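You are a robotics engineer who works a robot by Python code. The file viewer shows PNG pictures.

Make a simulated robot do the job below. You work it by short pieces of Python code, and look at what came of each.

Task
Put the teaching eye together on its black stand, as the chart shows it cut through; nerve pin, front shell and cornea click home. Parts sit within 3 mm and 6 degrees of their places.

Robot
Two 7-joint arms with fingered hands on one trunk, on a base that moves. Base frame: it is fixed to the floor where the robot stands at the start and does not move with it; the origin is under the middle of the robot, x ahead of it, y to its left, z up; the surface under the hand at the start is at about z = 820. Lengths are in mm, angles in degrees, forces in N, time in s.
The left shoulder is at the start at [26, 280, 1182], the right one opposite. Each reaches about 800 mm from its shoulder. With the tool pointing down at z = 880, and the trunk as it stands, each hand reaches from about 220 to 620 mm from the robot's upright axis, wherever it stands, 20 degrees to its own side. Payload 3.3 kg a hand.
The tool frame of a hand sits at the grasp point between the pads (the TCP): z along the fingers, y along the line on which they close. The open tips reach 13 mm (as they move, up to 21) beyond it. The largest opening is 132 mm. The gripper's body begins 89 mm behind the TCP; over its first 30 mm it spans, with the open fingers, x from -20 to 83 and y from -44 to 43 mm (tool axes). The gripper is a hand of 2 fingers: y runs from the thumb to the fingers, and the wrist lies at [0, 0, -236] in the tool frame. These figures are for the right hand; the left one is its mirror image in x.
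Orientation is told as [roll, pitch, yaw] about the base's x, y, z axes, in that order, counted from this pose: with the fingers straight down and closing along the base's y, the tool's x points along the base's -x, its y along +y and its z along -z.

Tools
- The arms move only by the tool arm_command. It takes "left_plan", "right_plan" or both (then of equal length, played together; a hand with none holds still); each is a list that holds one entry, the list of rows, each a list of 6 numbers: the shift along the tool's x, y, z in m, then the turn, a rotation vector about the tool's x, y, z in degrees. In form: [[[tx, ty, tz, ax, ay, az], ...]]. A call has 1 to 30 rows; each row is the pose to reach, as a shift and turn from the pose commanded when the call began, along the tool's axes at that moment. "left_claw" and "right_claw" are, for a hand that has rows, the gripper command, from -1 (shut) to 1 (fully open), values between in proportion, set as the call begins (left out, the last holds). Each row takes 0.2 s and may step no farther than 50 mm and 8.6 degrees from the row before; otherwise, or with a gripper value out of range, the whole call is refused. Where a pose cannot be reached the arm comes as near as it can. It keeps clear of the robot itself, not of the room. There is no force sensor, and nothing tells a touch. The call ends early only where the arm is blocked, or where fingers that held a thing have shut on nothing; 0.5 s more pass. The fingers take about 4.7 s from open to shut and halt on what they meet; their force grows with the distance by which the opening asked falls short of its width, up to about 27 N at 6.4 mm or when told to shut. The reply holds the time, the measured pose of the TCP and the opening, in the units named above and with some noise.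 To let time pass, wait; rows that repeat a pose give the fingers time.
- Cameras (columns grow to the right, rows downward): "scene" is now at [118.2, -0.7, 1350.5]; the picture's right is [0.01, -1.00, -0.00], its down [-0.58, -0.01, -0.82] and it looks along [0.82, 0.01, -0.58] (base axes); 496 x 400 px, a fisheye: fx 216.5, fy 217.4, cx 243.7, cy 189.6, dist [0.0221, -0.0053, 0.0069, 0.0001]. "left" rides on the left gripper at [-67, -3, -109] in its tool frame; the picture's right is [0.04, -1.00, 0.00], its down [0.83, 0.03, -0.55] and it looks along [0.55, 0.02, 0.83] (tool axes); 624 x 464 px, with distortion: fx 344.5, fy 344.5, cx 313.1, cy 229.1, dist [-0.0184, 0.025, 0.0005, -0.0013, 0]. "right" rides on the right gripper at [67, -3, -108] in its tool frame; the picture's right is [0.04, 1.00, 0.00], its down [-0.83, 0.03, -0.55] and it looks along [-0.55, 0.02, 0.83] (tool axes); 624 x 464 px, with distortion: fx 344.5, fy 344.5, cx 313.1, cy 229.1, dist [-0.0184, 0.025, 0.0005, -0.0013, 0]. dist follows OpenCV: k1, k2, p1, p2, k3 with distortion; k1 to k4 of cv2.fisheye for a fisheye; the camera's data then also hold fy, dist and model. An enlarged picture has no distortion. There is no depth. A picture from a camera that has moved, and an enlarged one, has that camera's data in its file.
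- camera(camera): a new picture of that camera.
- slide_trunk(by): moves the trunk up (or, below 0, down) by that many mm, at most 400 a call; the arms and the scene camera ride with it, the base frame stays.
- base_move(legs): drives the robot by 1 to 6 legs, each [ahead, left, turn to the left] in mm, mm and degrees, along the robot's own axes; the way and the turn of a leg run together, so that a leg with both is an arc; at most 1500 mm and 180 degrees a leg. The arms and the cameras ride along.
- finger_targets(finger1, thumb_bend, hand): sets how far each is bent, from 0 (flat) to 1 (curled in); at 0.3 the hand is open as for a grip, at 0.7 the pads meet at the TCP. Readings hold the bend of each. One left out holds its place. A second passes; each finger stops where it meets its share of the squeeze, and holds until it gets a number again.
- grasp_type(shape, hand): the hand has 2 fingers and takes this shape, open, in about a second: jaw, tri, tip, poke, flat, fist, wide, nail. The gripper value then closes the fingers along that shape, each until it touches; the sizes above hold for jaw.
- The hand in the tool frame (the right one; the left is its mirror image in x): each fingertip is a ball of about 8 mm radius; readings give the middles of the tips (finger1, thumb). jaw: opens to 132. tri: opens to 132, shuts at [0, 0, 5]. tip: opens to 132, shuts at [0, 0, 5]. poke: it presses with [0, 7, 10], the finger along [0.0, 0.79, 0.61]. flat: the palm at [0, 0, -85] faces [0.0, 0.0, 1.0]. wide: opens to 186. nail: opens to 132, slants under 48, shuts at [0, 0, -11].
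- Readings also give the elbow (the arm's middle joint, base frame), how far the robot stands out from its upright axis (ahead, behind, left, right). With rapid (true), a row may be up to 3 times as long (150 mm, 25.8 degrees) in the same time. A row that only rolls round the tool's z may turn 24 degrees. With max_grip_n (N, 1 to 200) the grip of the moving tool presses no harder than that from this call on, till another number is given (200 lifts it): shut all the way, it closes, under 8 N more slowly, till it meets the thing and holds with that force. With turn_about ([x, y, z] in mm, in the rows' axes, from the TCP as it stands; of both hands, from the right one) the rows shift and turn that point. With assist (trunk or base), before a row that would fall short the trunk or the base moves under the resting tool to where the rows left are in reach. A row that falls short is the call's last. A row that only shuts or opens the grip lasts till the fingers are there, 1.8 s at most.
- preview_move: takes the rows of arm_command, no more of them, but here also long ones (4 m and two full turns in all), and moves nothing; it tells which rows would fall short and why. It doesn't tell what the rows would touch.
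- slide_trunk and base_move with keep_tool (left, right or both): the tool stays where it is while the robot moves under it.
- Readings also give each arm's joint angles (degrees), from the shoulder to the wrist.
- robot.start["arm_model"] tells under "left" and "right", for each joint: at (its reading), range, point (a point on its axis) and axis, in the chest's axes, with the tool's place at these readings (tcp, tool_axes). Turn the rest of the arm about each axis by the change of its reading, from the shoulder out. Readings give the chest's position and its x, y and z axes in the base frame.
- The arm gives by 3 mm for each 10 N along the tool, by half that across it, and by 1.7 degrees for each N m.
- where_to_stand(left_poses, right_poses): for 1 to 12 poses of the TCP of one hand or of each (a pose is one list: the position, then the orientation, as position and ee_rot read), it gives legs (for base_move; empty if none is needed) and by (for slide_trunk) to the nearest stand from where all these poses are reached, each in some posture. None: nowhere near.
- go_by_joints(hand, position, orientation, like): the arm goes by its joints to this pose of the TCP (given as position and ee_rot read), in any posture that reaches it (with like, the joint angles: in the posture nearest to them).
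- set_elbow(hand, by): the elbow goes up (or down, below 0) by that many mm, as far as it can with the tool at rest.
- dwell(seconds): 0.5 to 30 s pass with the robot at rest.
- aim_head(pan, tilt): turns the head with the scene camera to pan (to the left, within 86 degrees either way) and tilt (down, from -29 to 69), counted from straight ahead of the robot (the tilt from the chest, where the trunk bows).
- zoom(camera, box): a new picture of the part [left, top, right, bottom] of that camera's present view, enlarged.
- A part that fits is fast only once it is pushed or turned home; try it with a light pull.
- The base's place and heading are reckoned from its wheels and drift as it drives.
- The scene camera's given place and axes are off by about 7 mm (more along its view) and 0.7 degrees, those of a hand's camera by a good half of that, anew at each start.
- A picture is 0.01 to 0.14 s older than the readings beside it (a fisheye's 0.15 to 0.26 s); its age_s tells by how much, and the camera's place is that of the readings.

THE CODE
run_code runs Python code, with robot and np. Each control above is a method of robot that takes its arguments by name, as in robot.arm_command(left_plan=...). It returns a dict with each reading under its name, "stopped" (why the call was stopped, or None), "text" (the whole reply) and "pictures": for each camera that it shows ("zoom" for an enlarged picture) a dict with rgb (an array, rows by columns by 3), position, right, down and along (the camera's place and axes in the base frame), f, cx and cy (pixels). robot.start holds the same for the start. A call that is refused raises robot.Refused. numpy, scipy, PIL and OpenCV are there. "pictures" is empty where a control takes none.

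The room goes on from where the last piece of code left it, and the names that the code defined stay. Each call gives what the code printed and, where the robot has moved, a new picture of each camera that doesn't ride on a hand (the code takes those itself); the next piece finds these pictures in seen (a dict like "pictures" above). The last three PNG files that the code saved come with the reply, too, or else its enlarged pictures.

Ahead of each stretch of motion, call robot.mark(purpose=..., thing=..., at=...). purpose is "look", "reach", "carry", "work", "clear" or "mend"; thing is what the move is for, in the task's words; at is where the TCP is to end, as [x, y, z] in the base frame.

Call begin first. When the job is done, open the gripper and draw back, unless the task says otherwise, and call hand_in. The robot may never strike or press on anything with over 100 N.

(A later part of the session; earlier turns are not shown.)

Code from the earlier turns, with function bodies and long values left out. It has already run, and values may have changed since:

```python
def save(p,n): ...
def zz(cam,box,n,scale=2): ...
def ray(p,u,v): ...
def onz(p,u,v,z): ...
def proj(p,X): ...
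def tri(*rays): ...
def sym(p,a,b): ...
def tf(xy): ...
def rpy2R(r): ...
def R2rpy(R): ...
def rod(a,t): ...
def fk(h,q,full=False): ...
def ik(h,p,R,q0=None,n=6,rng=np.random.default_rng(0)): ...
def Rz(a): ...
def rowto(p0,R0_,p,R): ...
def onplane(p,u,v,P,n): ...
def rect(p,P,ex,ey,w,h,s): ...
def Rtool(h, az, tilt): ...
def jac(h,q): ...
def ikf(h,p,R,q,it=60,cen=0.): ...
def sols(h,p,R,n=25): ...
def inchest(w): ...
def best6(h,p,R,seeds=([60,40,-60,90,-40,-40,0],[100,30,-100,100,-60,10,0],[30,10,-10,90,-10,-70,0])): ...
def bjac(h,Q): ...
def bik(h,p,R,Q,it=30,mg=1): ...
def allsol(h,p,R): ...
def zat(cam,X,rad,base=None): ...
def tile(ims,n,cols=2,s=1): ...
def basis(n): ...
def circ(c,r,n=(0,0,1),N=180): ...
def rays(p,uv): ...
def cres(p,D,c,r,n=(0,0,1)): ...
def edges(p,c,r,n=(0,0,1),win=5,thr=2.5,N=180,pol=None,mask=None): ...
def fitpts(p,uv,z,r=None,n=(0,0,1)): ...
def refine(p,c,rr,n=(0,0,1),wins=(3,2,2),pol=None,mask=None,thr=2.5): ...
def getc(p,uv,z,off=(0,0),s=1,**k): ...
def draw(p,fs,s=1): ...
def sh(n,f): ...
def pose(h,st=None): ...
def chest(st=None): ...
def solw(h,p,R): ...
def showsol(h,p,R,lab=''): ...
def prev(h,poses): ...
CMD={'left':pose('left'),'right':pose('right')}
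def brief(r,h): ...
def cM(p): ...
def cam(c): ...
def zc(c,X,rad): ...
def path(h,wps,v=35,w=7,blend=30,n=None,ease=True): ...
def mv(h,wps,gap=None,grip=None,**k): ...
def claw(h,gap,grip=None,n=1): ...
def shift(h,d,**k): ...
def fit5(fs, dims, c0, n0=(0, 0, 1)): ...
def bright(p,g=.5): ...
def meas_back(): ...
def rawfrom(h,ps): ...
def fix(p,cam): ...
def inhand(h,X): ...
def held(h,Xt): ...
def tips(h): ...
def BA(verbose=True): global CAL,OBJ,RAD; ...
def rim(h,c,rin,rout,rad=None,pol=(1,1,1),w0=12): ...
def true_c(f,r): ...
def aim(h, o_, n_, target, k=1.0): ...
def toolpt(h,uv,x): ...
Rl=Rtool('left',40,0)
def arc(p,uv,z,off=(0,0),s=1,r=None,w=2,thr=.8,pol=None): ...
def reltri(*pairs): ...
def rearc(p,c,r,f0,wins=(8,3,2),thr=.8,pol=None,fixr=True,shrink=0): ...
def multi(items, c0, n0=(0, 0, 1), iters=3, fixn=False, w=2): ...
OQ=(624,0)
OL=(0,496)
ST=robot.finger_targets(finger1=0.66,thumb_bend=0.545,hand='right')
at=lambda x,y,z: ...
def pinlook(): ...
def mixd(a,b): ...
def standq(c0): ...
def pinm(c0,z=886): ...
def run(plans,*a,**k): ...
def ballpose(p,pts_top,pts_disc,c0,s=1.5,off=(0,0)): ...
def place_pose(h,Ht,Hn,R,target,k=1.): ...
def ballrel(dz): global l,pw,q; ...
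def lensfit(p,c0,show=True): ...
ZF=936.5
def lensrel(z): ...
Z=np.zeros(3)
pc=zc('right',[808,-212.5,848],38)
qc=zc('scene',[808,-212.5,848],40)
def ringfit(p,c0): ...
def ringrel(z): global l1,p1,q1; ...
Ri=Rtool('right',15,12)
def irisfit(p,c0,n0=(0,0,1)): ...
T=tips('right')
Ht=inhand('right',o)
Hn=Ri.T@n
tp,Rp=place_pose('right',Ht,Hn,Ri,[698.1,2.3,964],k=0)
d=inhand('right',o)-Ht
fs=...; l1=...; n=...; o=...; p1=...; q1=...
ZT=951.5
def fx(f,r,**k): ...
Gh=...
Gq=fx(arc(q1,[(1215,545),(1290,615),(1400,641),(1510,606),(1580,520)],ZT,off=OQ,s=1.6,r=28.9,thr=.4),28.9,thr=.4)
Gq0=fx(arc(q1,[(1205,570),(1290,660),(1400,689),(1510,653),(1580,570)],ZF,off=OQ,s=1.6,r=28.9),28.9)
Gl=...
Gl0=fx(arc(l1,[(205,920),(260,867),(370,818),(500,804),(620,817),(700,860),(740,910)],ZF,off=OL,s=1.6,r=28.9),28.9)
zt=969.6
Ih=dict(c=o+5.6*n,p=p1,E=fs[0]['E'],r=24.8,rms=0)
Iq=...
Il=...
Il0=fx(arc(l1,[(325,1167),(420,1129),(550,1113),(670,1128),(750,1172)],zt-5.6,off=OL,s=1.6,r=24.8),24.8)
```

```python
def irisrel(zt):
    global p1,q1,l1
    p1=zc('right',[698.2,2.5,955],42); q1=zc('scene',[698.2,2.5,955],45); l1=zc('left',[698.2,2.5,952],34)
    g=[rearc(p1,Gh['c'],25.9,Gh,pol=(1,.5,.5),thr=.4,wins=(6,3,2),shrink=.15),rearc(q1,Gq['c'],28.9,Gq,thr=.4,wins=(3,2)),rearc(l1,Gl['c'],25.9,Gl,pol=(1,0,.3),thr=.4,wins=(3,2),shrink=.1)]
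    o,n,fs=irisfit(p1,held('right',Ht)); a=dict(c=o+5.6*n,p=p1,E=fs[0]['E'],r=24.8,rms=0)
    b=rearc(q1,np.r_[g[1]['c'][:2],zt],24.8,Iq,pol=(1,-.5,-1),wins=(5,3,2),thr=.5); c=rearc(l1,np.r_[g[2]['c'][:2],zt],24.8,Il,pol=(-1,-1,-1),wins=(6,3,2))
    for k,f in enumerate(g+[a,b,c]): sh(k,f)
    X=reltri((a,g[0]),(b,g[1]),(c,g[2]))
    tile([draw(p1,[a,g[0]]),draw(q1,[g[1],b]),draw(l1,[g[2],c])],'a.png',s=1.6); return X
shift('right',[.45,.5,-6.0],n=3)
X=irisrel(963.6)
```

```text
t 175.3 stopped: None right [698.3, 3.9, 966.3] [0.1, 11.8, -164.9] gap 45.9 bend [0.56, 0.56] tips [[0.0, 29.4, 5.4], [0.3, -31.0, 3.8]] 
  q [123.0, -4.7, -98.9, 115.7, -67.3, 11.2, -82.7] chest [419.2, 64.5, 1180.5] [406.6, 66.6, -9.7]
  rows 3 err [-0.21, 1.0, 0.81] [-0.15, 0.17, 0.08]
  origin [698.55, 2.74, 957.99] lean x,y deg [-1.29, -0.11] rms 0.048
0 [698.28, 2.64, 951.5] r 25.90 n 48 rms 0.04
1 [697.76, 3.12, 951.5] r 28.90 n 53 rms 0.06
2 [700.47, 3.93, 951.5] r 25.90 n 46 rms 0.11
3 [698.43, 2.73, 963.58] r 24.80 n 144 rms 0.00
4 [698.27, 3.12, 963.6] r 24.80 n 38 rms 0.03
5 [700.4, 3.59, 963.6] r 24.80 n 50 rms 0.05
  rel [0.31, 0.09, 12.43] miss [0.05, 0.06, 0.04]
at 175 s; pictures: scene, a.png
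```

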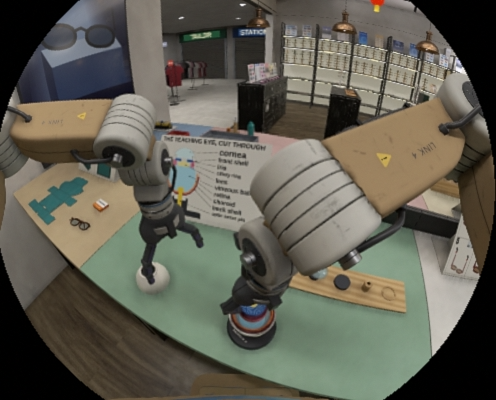

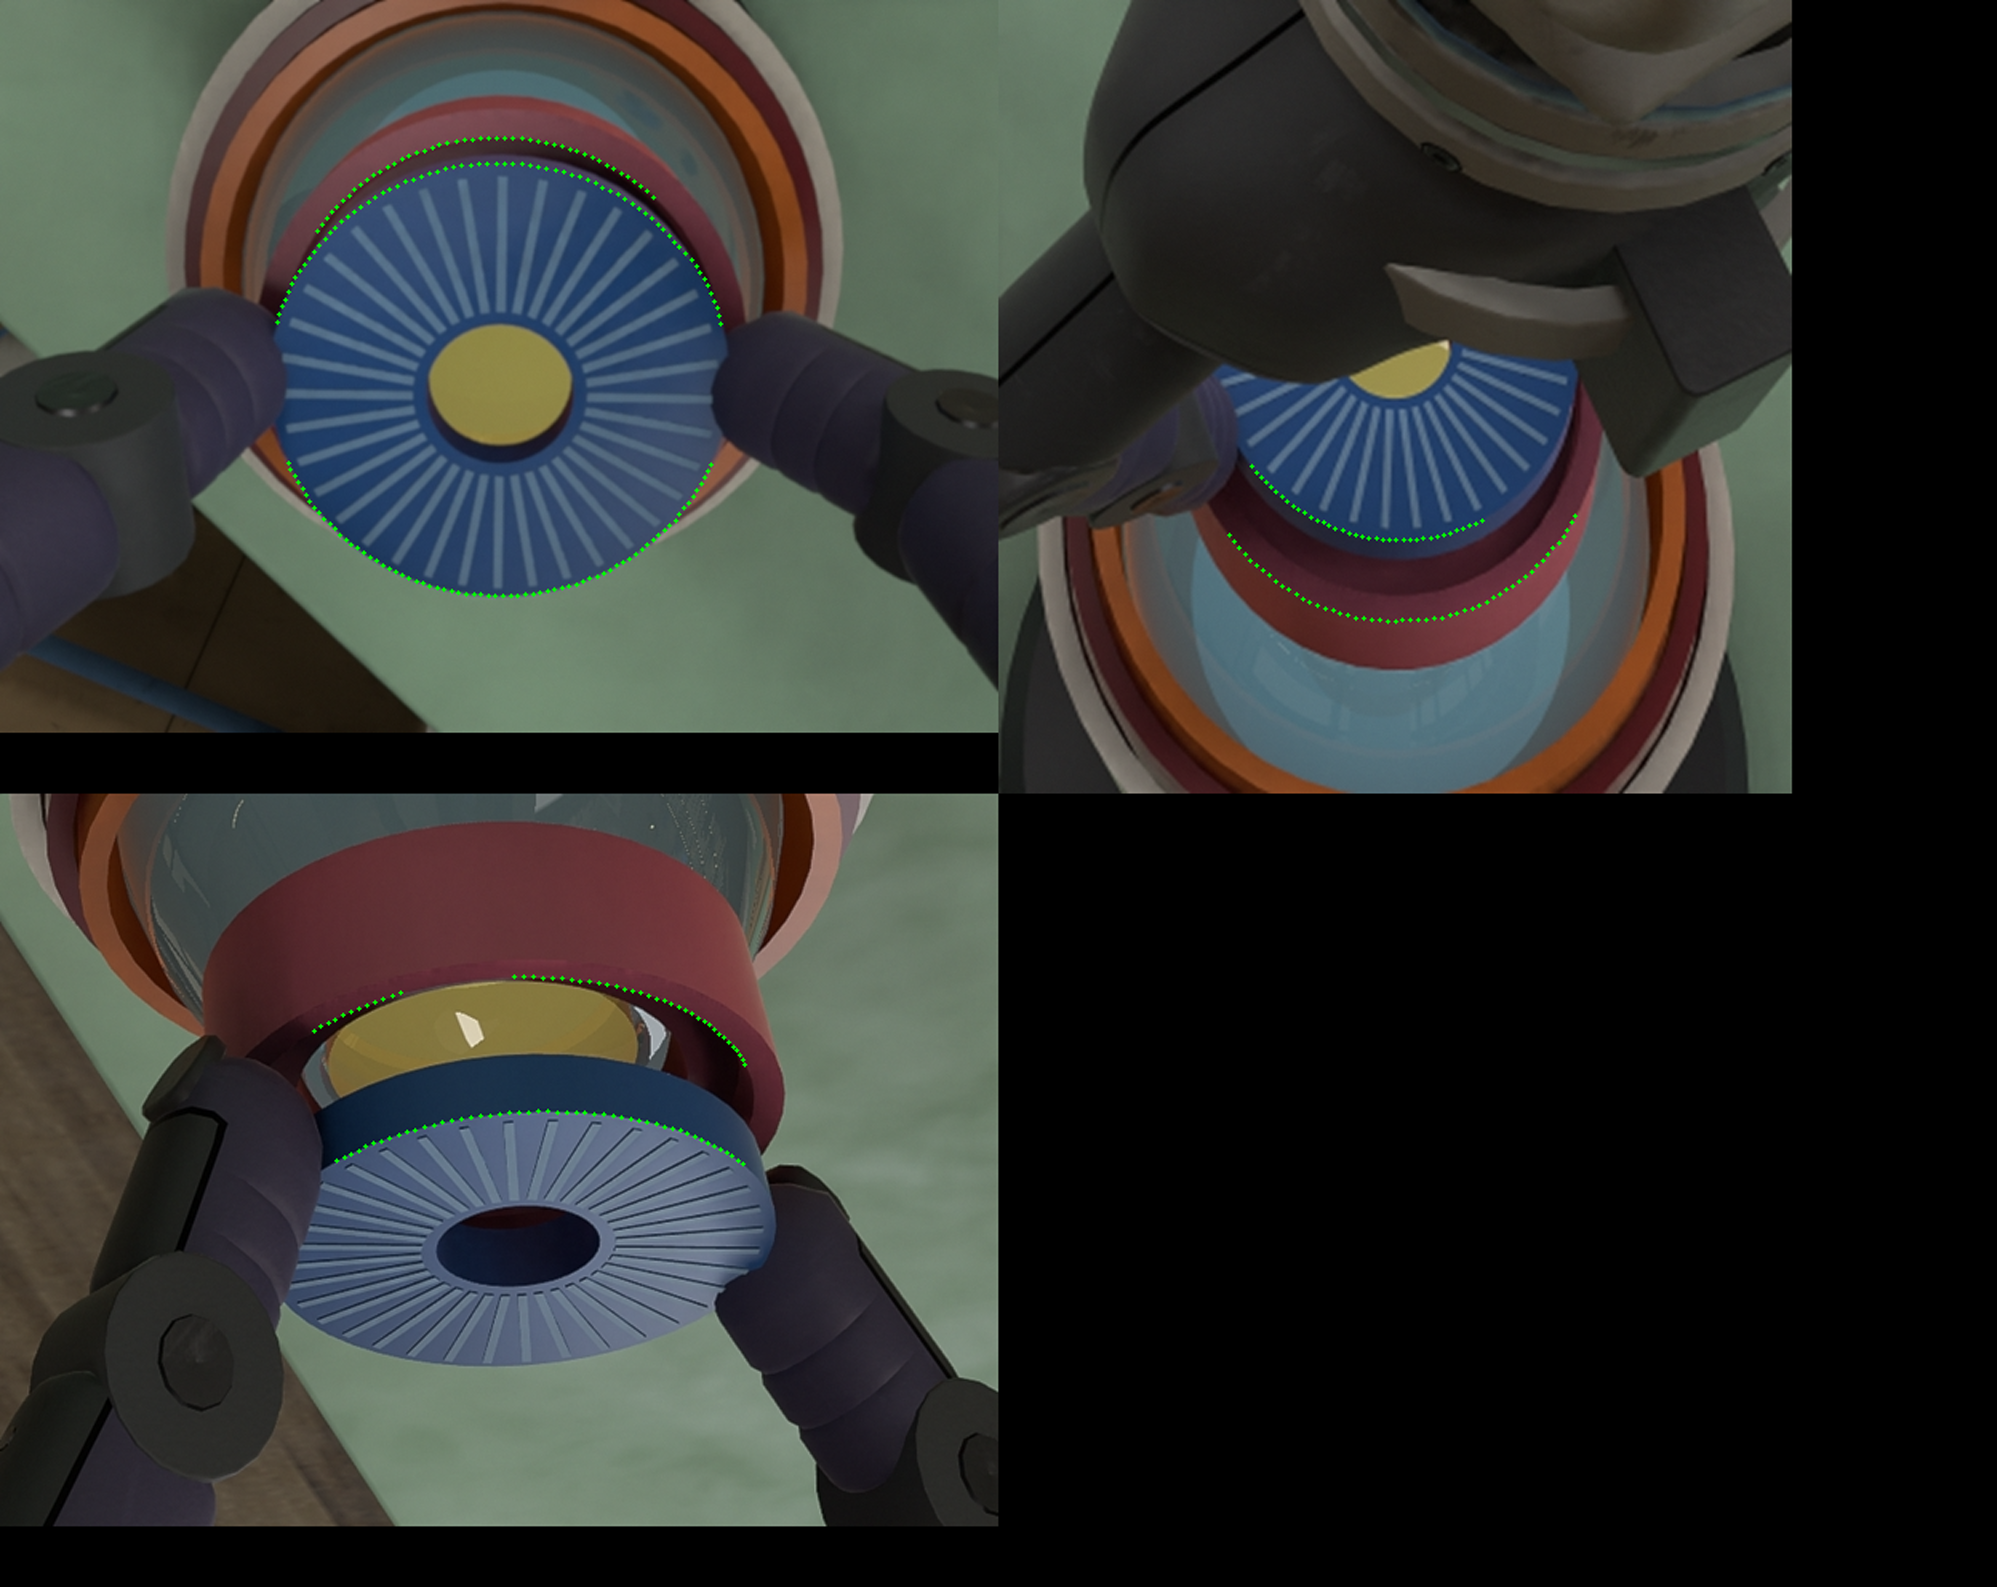

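```python
shift('right',[-.2,-.1,-1.4],n=2)
X=irisrel(962.4)
if np.hypot(*X[:2])<.55:
    robot.mark(purpose='clear',thing='iris',at=[float(x) for x in CMD['right'][0]])
    claw('right',56)
    p1=zc('right',[698.2,2.5,950],42); q1=zc('scene',[698.2,2.5,950],45); l1=zc('left',[698.2,2.5,950],34)
    o,n,fs=irisfit(p1,[698.3,2.6,948.5])
    tile([draw(p1,fs),q1,l1],'a.png',s=1.6)
```

```text
t 175.9 stopped: None right [699.3, 2.2, 964.4] [0.1, 11.8, -164.9] gap 45.9 bend [0.56, 0.56] tips [[0.0, 29.4, 5.4], [0.3, -31.0, 3.8]] 
  q [122.9, -4.6, -99.0, 115.8, -67.2, 10.9, -82.7] chest [419.1, 64.4, 1180.5] [406.6, 66.6, -9.7]
  rows 2 err [0.99, -0.6, 0.31] [-0.15, 0.17, 0.08]
  origin [698.38, 2.68, 956.64] lean x,y deg [-1.32, -0.21] rms 0.050
0 [697.88, 3.38, 951.5] r 25.90 n 48 rms 0.04
1 [697.71, 3.04, 951.5] r 28.90 n 53 rms 0.05
2 [700.6, 4.05, 951.5] r 25.90 n 55 rms 0.14
3 [698.25, 2.66, 962.24] r 24.80 n 144 rms 0.00
4 [698.43, 2.53, 962.4] r 24.80 n 38 rms 0.03
5 [700.62, 2.91, 962.4] r 24.80 n 50 rms 0.05
  rel [0.55, -0.56, 11.29] miss [0.11, 0.09, 0.02]
at 176 s; pictures: scene, a.png
```

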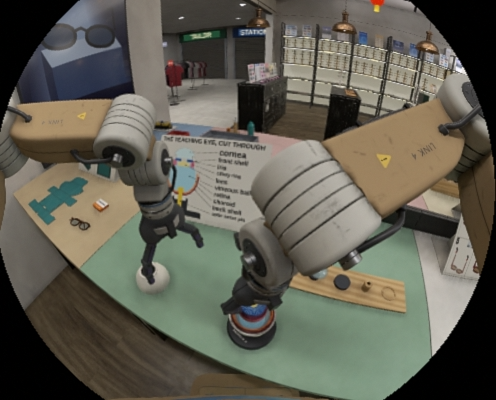

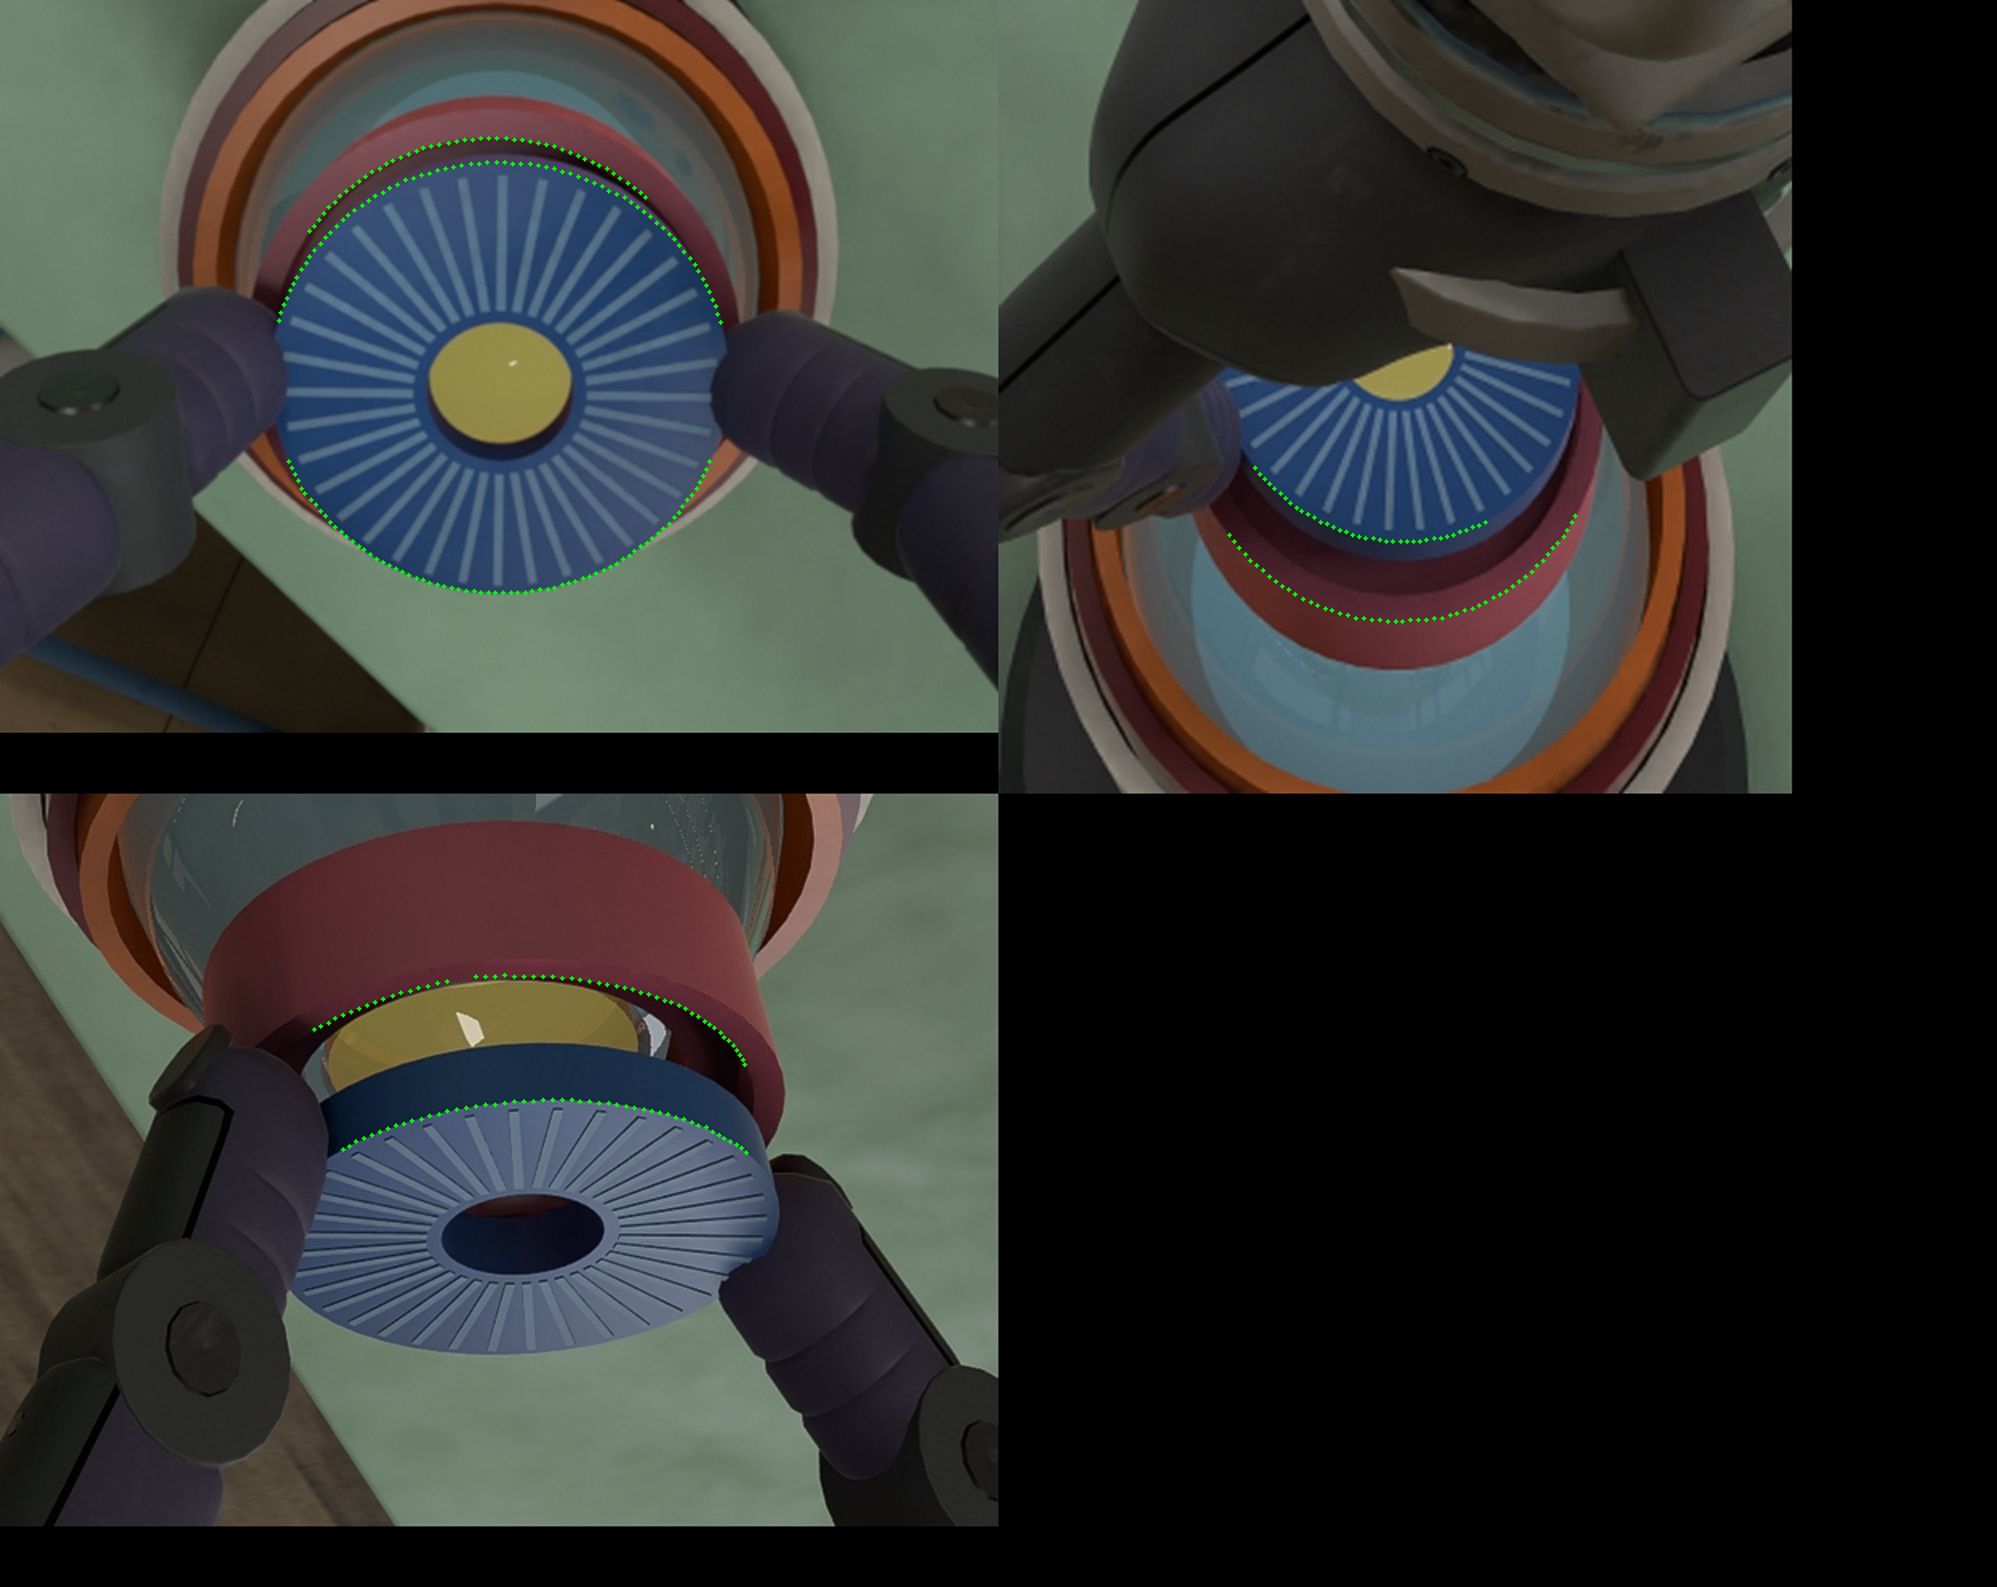

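```python
shift('right',[-.4,.3,-.3],n=2)
X=irisrel(962.3)
if np.hypot(*X[:2])<.7:
    robot.mark(purpose='clear',thing='iris',at=[float(x) for x in CMD['right'][0]])
    claw('right',56)
    p1=zc('right',[698.2,2.5,950],42); q1=zc('scene',[698.2,2.5,950],45); l1=zc('left',[698.2,2.5,950],34)
    o,n,fs=irisfit(p1,[698.3,2.6,948.5])
    tile([draw(p1,fs),q1,l1],'a.png',s=1.6)
```

```text
t 176.4 stopped: None right [697.1, 3.3, 963.1] [0.1, 11.8, -164.9] gap 45.9 bend [0.56, 0.56] tips [[0.0, 29.4, 5.4], [0.3, -31.0, 3.8]] 
  q [122.9, -4.8, -99.0, 115.8, -67.2, 10.9, -82.5] chest [419.1, 64.4, 1180.5] [406.6, 66.6, -9.7]
  rows 2 err [-0.81, 0.2, -0.69] [-0.15, 0.17, 0.08]
  origin [698.05, 2.97, 956.51] lean x,y deg [-1.58, -0.15] rms 0.059
0 [698.12, 2.86, 951.5] r 25.90 n 48 rms 0.03
1 [697.7, 3.18, 951.5] r 28.90 n 53 rms 0.04
2 [700.56, 4.05, 951.5] r 25.90 n 57 rms 0.15
3 [697.9, 2.96, 962.11] r 24.80 n 144 rms 0.00
4 [697.46, 3.07, 962.3] r 24.80 n 38 rms 0.03
5 [700.47, 4.18, 962.3] r 24.80 n 50 rms 0.03
  rel [-0.2, -0.0, 10.71] miss [0.11, 0.12, 0.01]
t 177.4 stopped: None right [697.1, 3.2, 963.1] [0.1, 11.8, -164.9] gap 54.4 bend [0.54, 0.53] tips [[0.3, 35.9, 5.0], [0.1, -36.7, 4.7]] 
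  q [122.9, -4.8, -99.0, 115.8, -67.2, 10.9, -82.5] chest [419.1, 64.4, 1180.5] [406.6, 66.6, -9.7]
  rows 1 err [-0.81, 0.1, -0.69] [-0.15, 0.17, 0.08]
  origin [698.45, 3.32, 948.78] lean x,y deg [-1.92, 1.04] rms 0.071
at 177 s; pictures: scene, a.png
```

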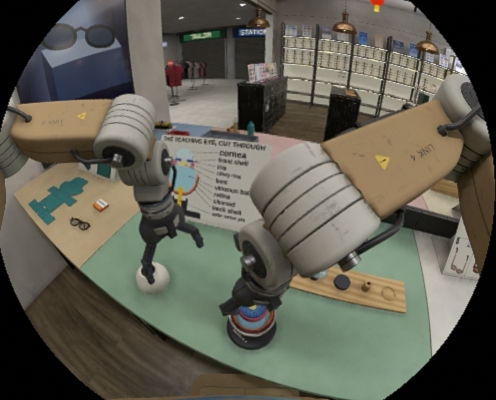

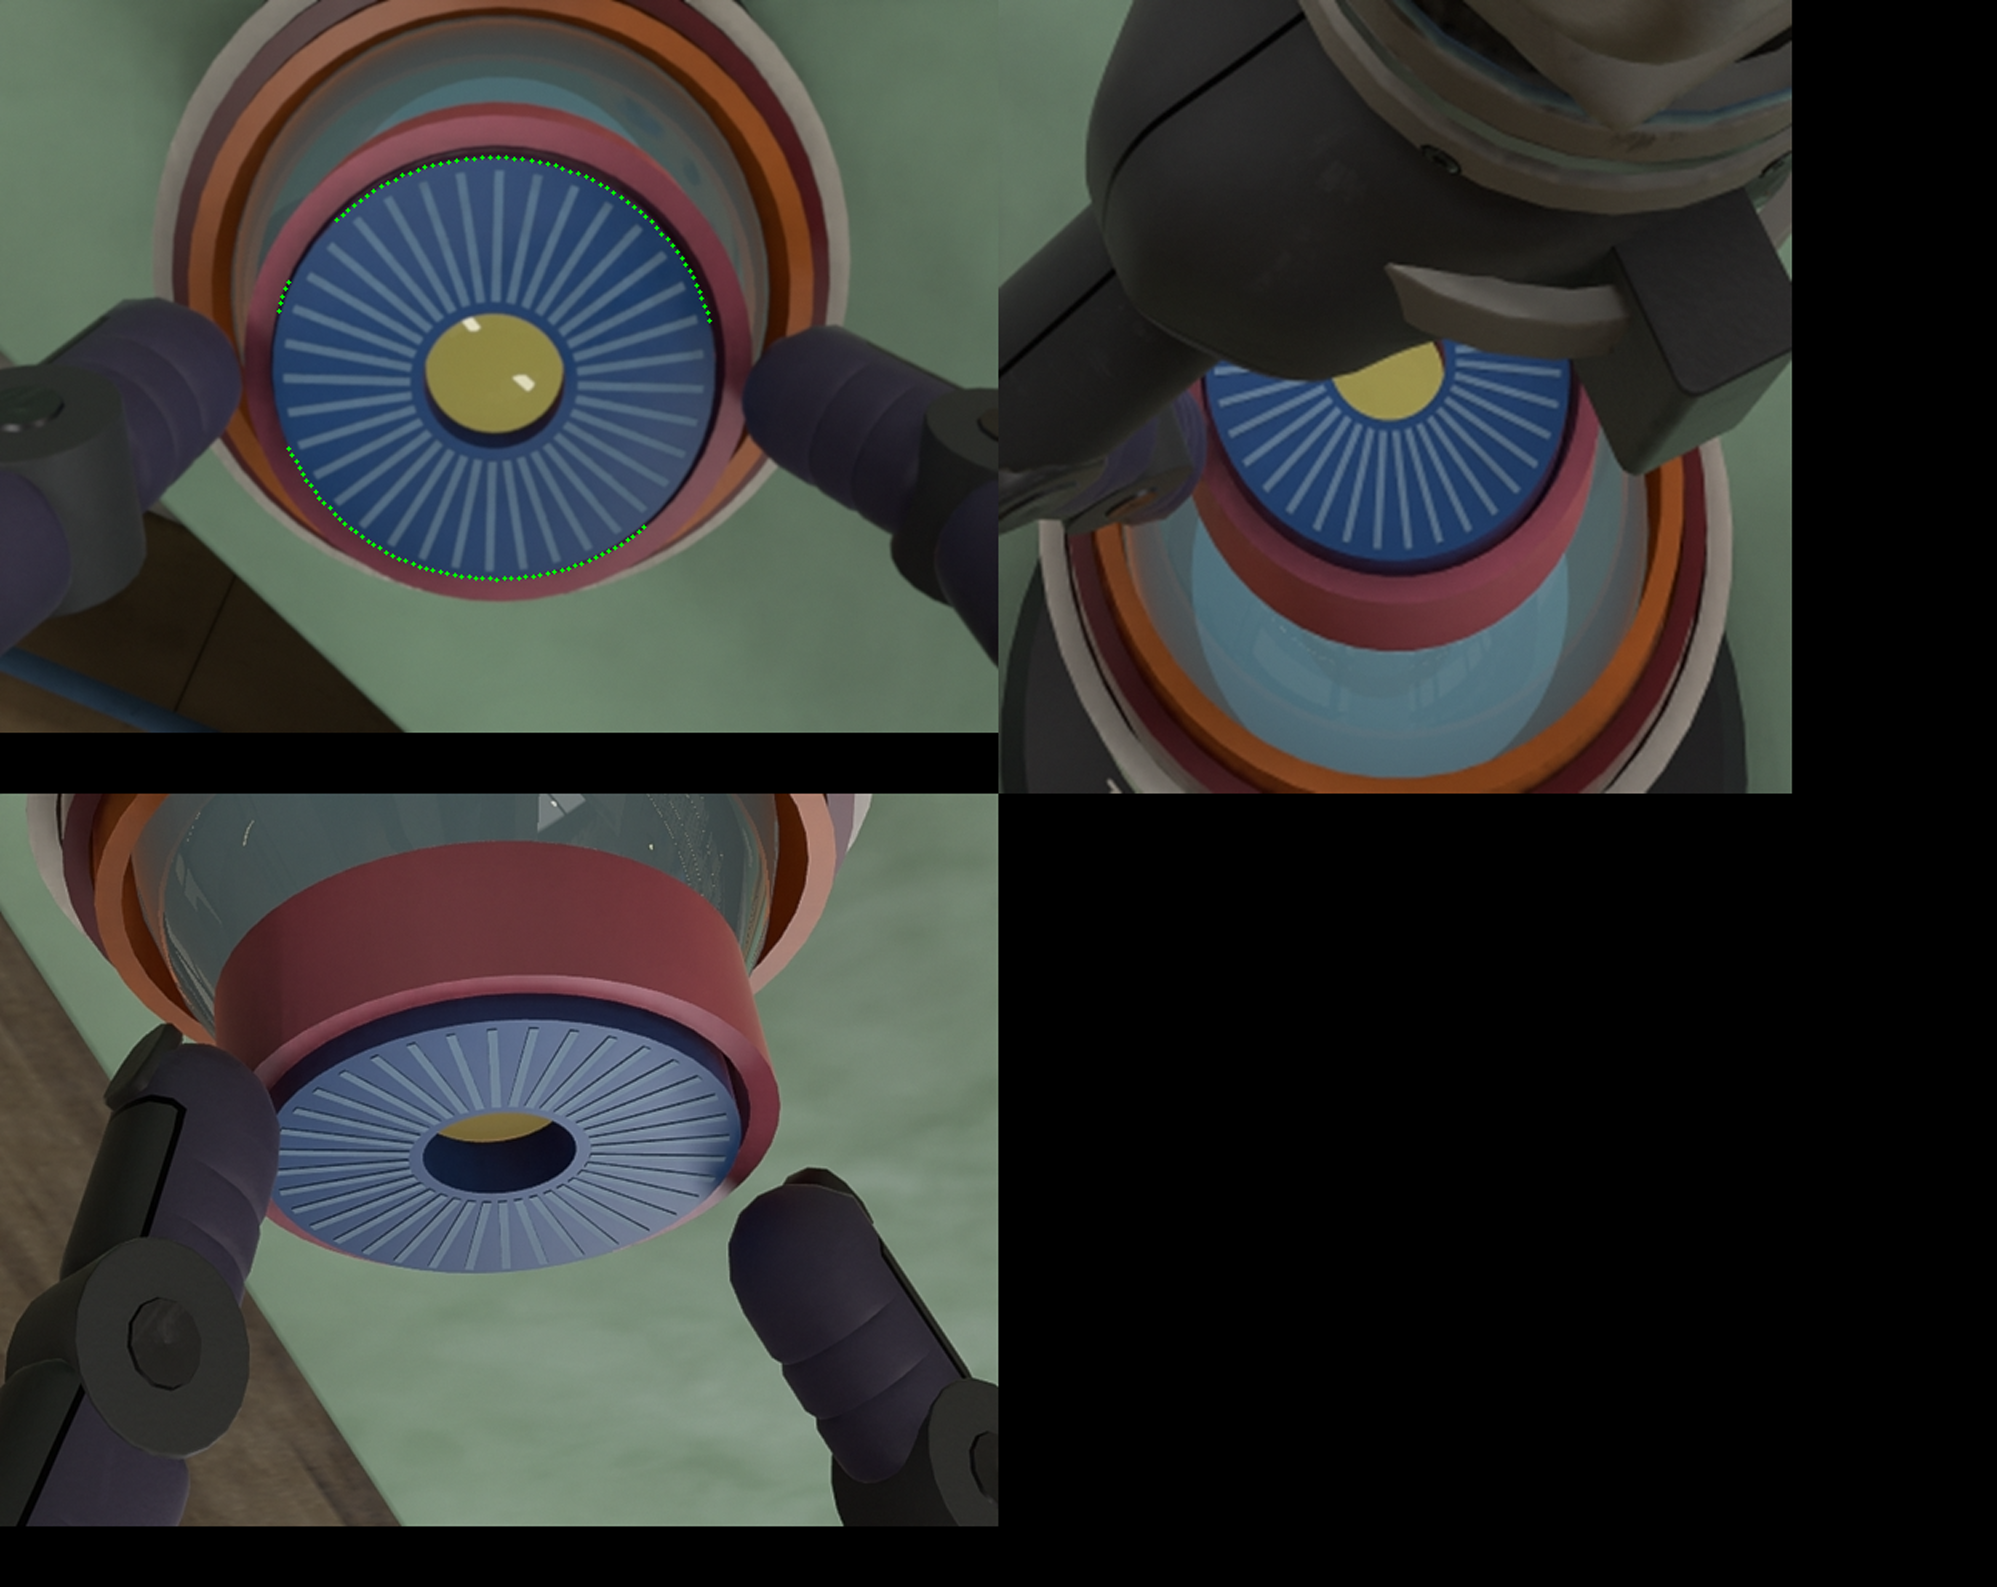

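```python
print('iris'); c_,n_,f1=multi([(l1,[(290,1097),(380,1044),(520,1020),(640,1033),(720,1080)],OL,1.6,24.8,5.6,(-1,-1,-1)),(l1,[(350,1250),(420,1269),(500,1273),(570,1264)],OL,1.6,24.8,5.6,(0,1,-1)),
  (p1,[(300,475),(380,552),(495,579),(610,552),(690,470)],(0,0),1.6,24.8,5.6,(1,0,-.7)),(p1,[(340,215),(410,172),(495,157),(600,180),(680,255)],(0,0),1.6,24.8,5.6,(.3,-.5,-1))],[698.3,2.8,948.6])
print('ring'); c_,n_,f2=multi([(l1,[(280,1048),(380,998),(520,975),(650,988),(740,1030)],OL,1.6,28.9,15,(-1,-1,-1)),
  (p1,[(330,540),(410,588),(500,602),(590,588),(670,540)],(0,0),1.6,28.9,15,(-1,1,0)),(p1,[(340,168),(410,128),(500,114),(600,133),(660,170)],(0,0),1.6,28.9,15,(0,0,-1))],[698.3,2.8,936.6])
# cornea and its pad, from the pictures taken over the ring
co_h=arc(pc,[(254,60),(275,220),(370,385),(500,485),(650,520),(790,477),(880,350),(898,230),(870,90)],846,s=1.6,w=3); sh('cornea h',co_h)
co_q=arc(qc,[(1242,370),(1270,440),(1340,498),(1425,521),(1500,492),(1530,420)],844,off=OQ,s=1.6); sh('cornea q',co_q)
pd=arc(qc,[(1221,445),(1240,495),(1285,530),(1335,540),(1378,520)],828,off=OQ,s=1.6); sh('pad',pd)
qs=zc('scene',[866,261,840],75); qch=fix(Z('scene',[163,150,213,200]),'scene')
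tile([qs,qch],'a.png',s=2)
```

```text
iris
  origin [697.56, 2.4, 945.67] lean [0.53, -1.61] rms 0.46 [60, 28, 62, 47]
ring
  origin [697.69, 2.76, 935.28] lean [1.77, -0.48] rms 0.17 [50, 42, 34]
cornea h [810.05, -213.23, 846.0] r 27.11 n 110 rms 0.13
cornea q [810.3, -213.45, 844.0] r 26.08 n 79 rms 0.05
pad [807.53, -200.11, 828.0] r 15.87 n 72 rms 0.05
at 177 s; pictures: a.png
```

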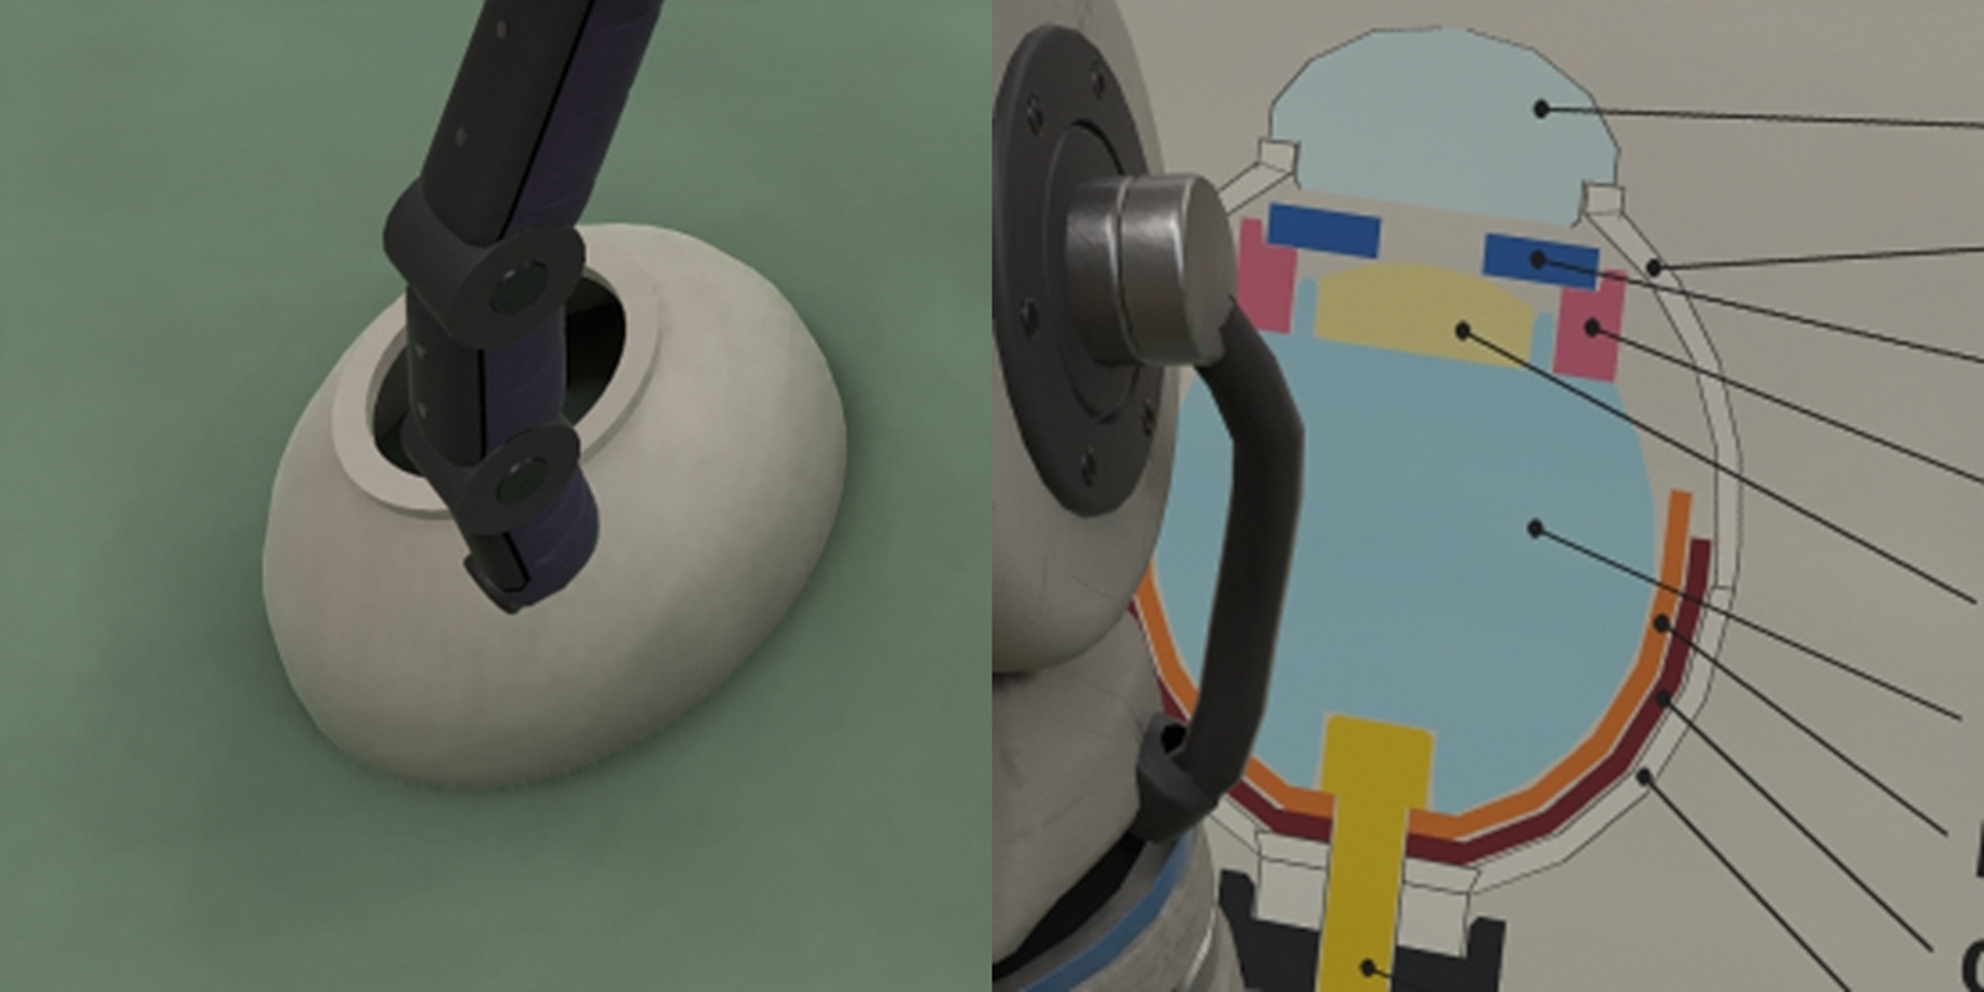

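```python
sc=cam('scene'); print('chart foot',onz(sc,262,236,820),onz(sc,187,227,820))
Rv=Rtool('right',-35,0)
pr=CMD['right'][0]
a=path('right',[(pr+[0,0,30],Ri),([760,-65,992],Rtool('right',-12,5)),([815,-135,965],Rv)],blend=[14,35],n=11)
b=path('left',[([866,261,935],Rl),([866,261,885],Rl)],blend=24,n=11)
print(prev('right',a)); print(prev('left',b+[(np.array([866,261,837.5]),Rl)]))
```

```text
chart foot [997.7 -88.  820. ] [1076.8  165.4  820. ]
every row is in reach
every row is in reach
at 177 s; pictures: scene
```

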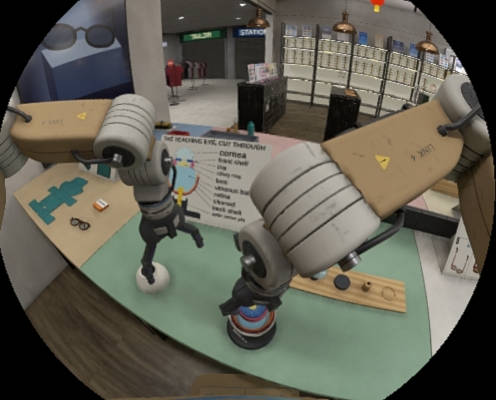

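```python
robot.mark(purpose='reach',thing='front shell',at=[866.,261.,838.])
run({'right':a,'left':b},{'right':64,'left':None})
l1=zc('left',[866,261,848],62); q1=zc('scene',[866,261,842],75)
tile([l1,q1],'a.png',s=1.6)
p2=zc('right',[698.2,2.5,930],52); q2=zc('scene',[698.2,2.5,925],56); tile([p2,q2],'b.png',s=1.6)
```

```text
t 180.6 stopped: None right [814.5, -133.4, 964.2] [0.1, 0.0, 145.1] gap 63.8 bend [0.51, 0.51] tips [[0.2, 40.1, 5.1], [0.0, -40.5, 5.1]] 
  q [119.4, 5.2, -116.9, 81.1, -70.4, 30.7, -80.6] chest [419.7, 64.5, 1181.4] [406.6, 66.6, -9.7]
  rows 11 err [-0.5, 1.6, -0.8] [-0.08, 0.06, 0.1]
t 180.6 stopped: None left [866.9, 262.8, 884.9] [-0.3, 0.0, 40.0] gap 121.9 bend [0.33, 0.34] tips [[-0.3, 68.5, 5.5], [-0.1, -69.8, 5.0]] 
  q [113.9, 30.8, -124.5, 98.8, -64.4, 15.1, -64.1] chest [419.7, 64.5, 1181.4] [406.6, 66.6, -9.7]
  rows 11 err [0.9, 1.8, -0.1] [-0.23, -0.19, -0.0]
at 181 s; pictures: scene, a.png, b.png
```

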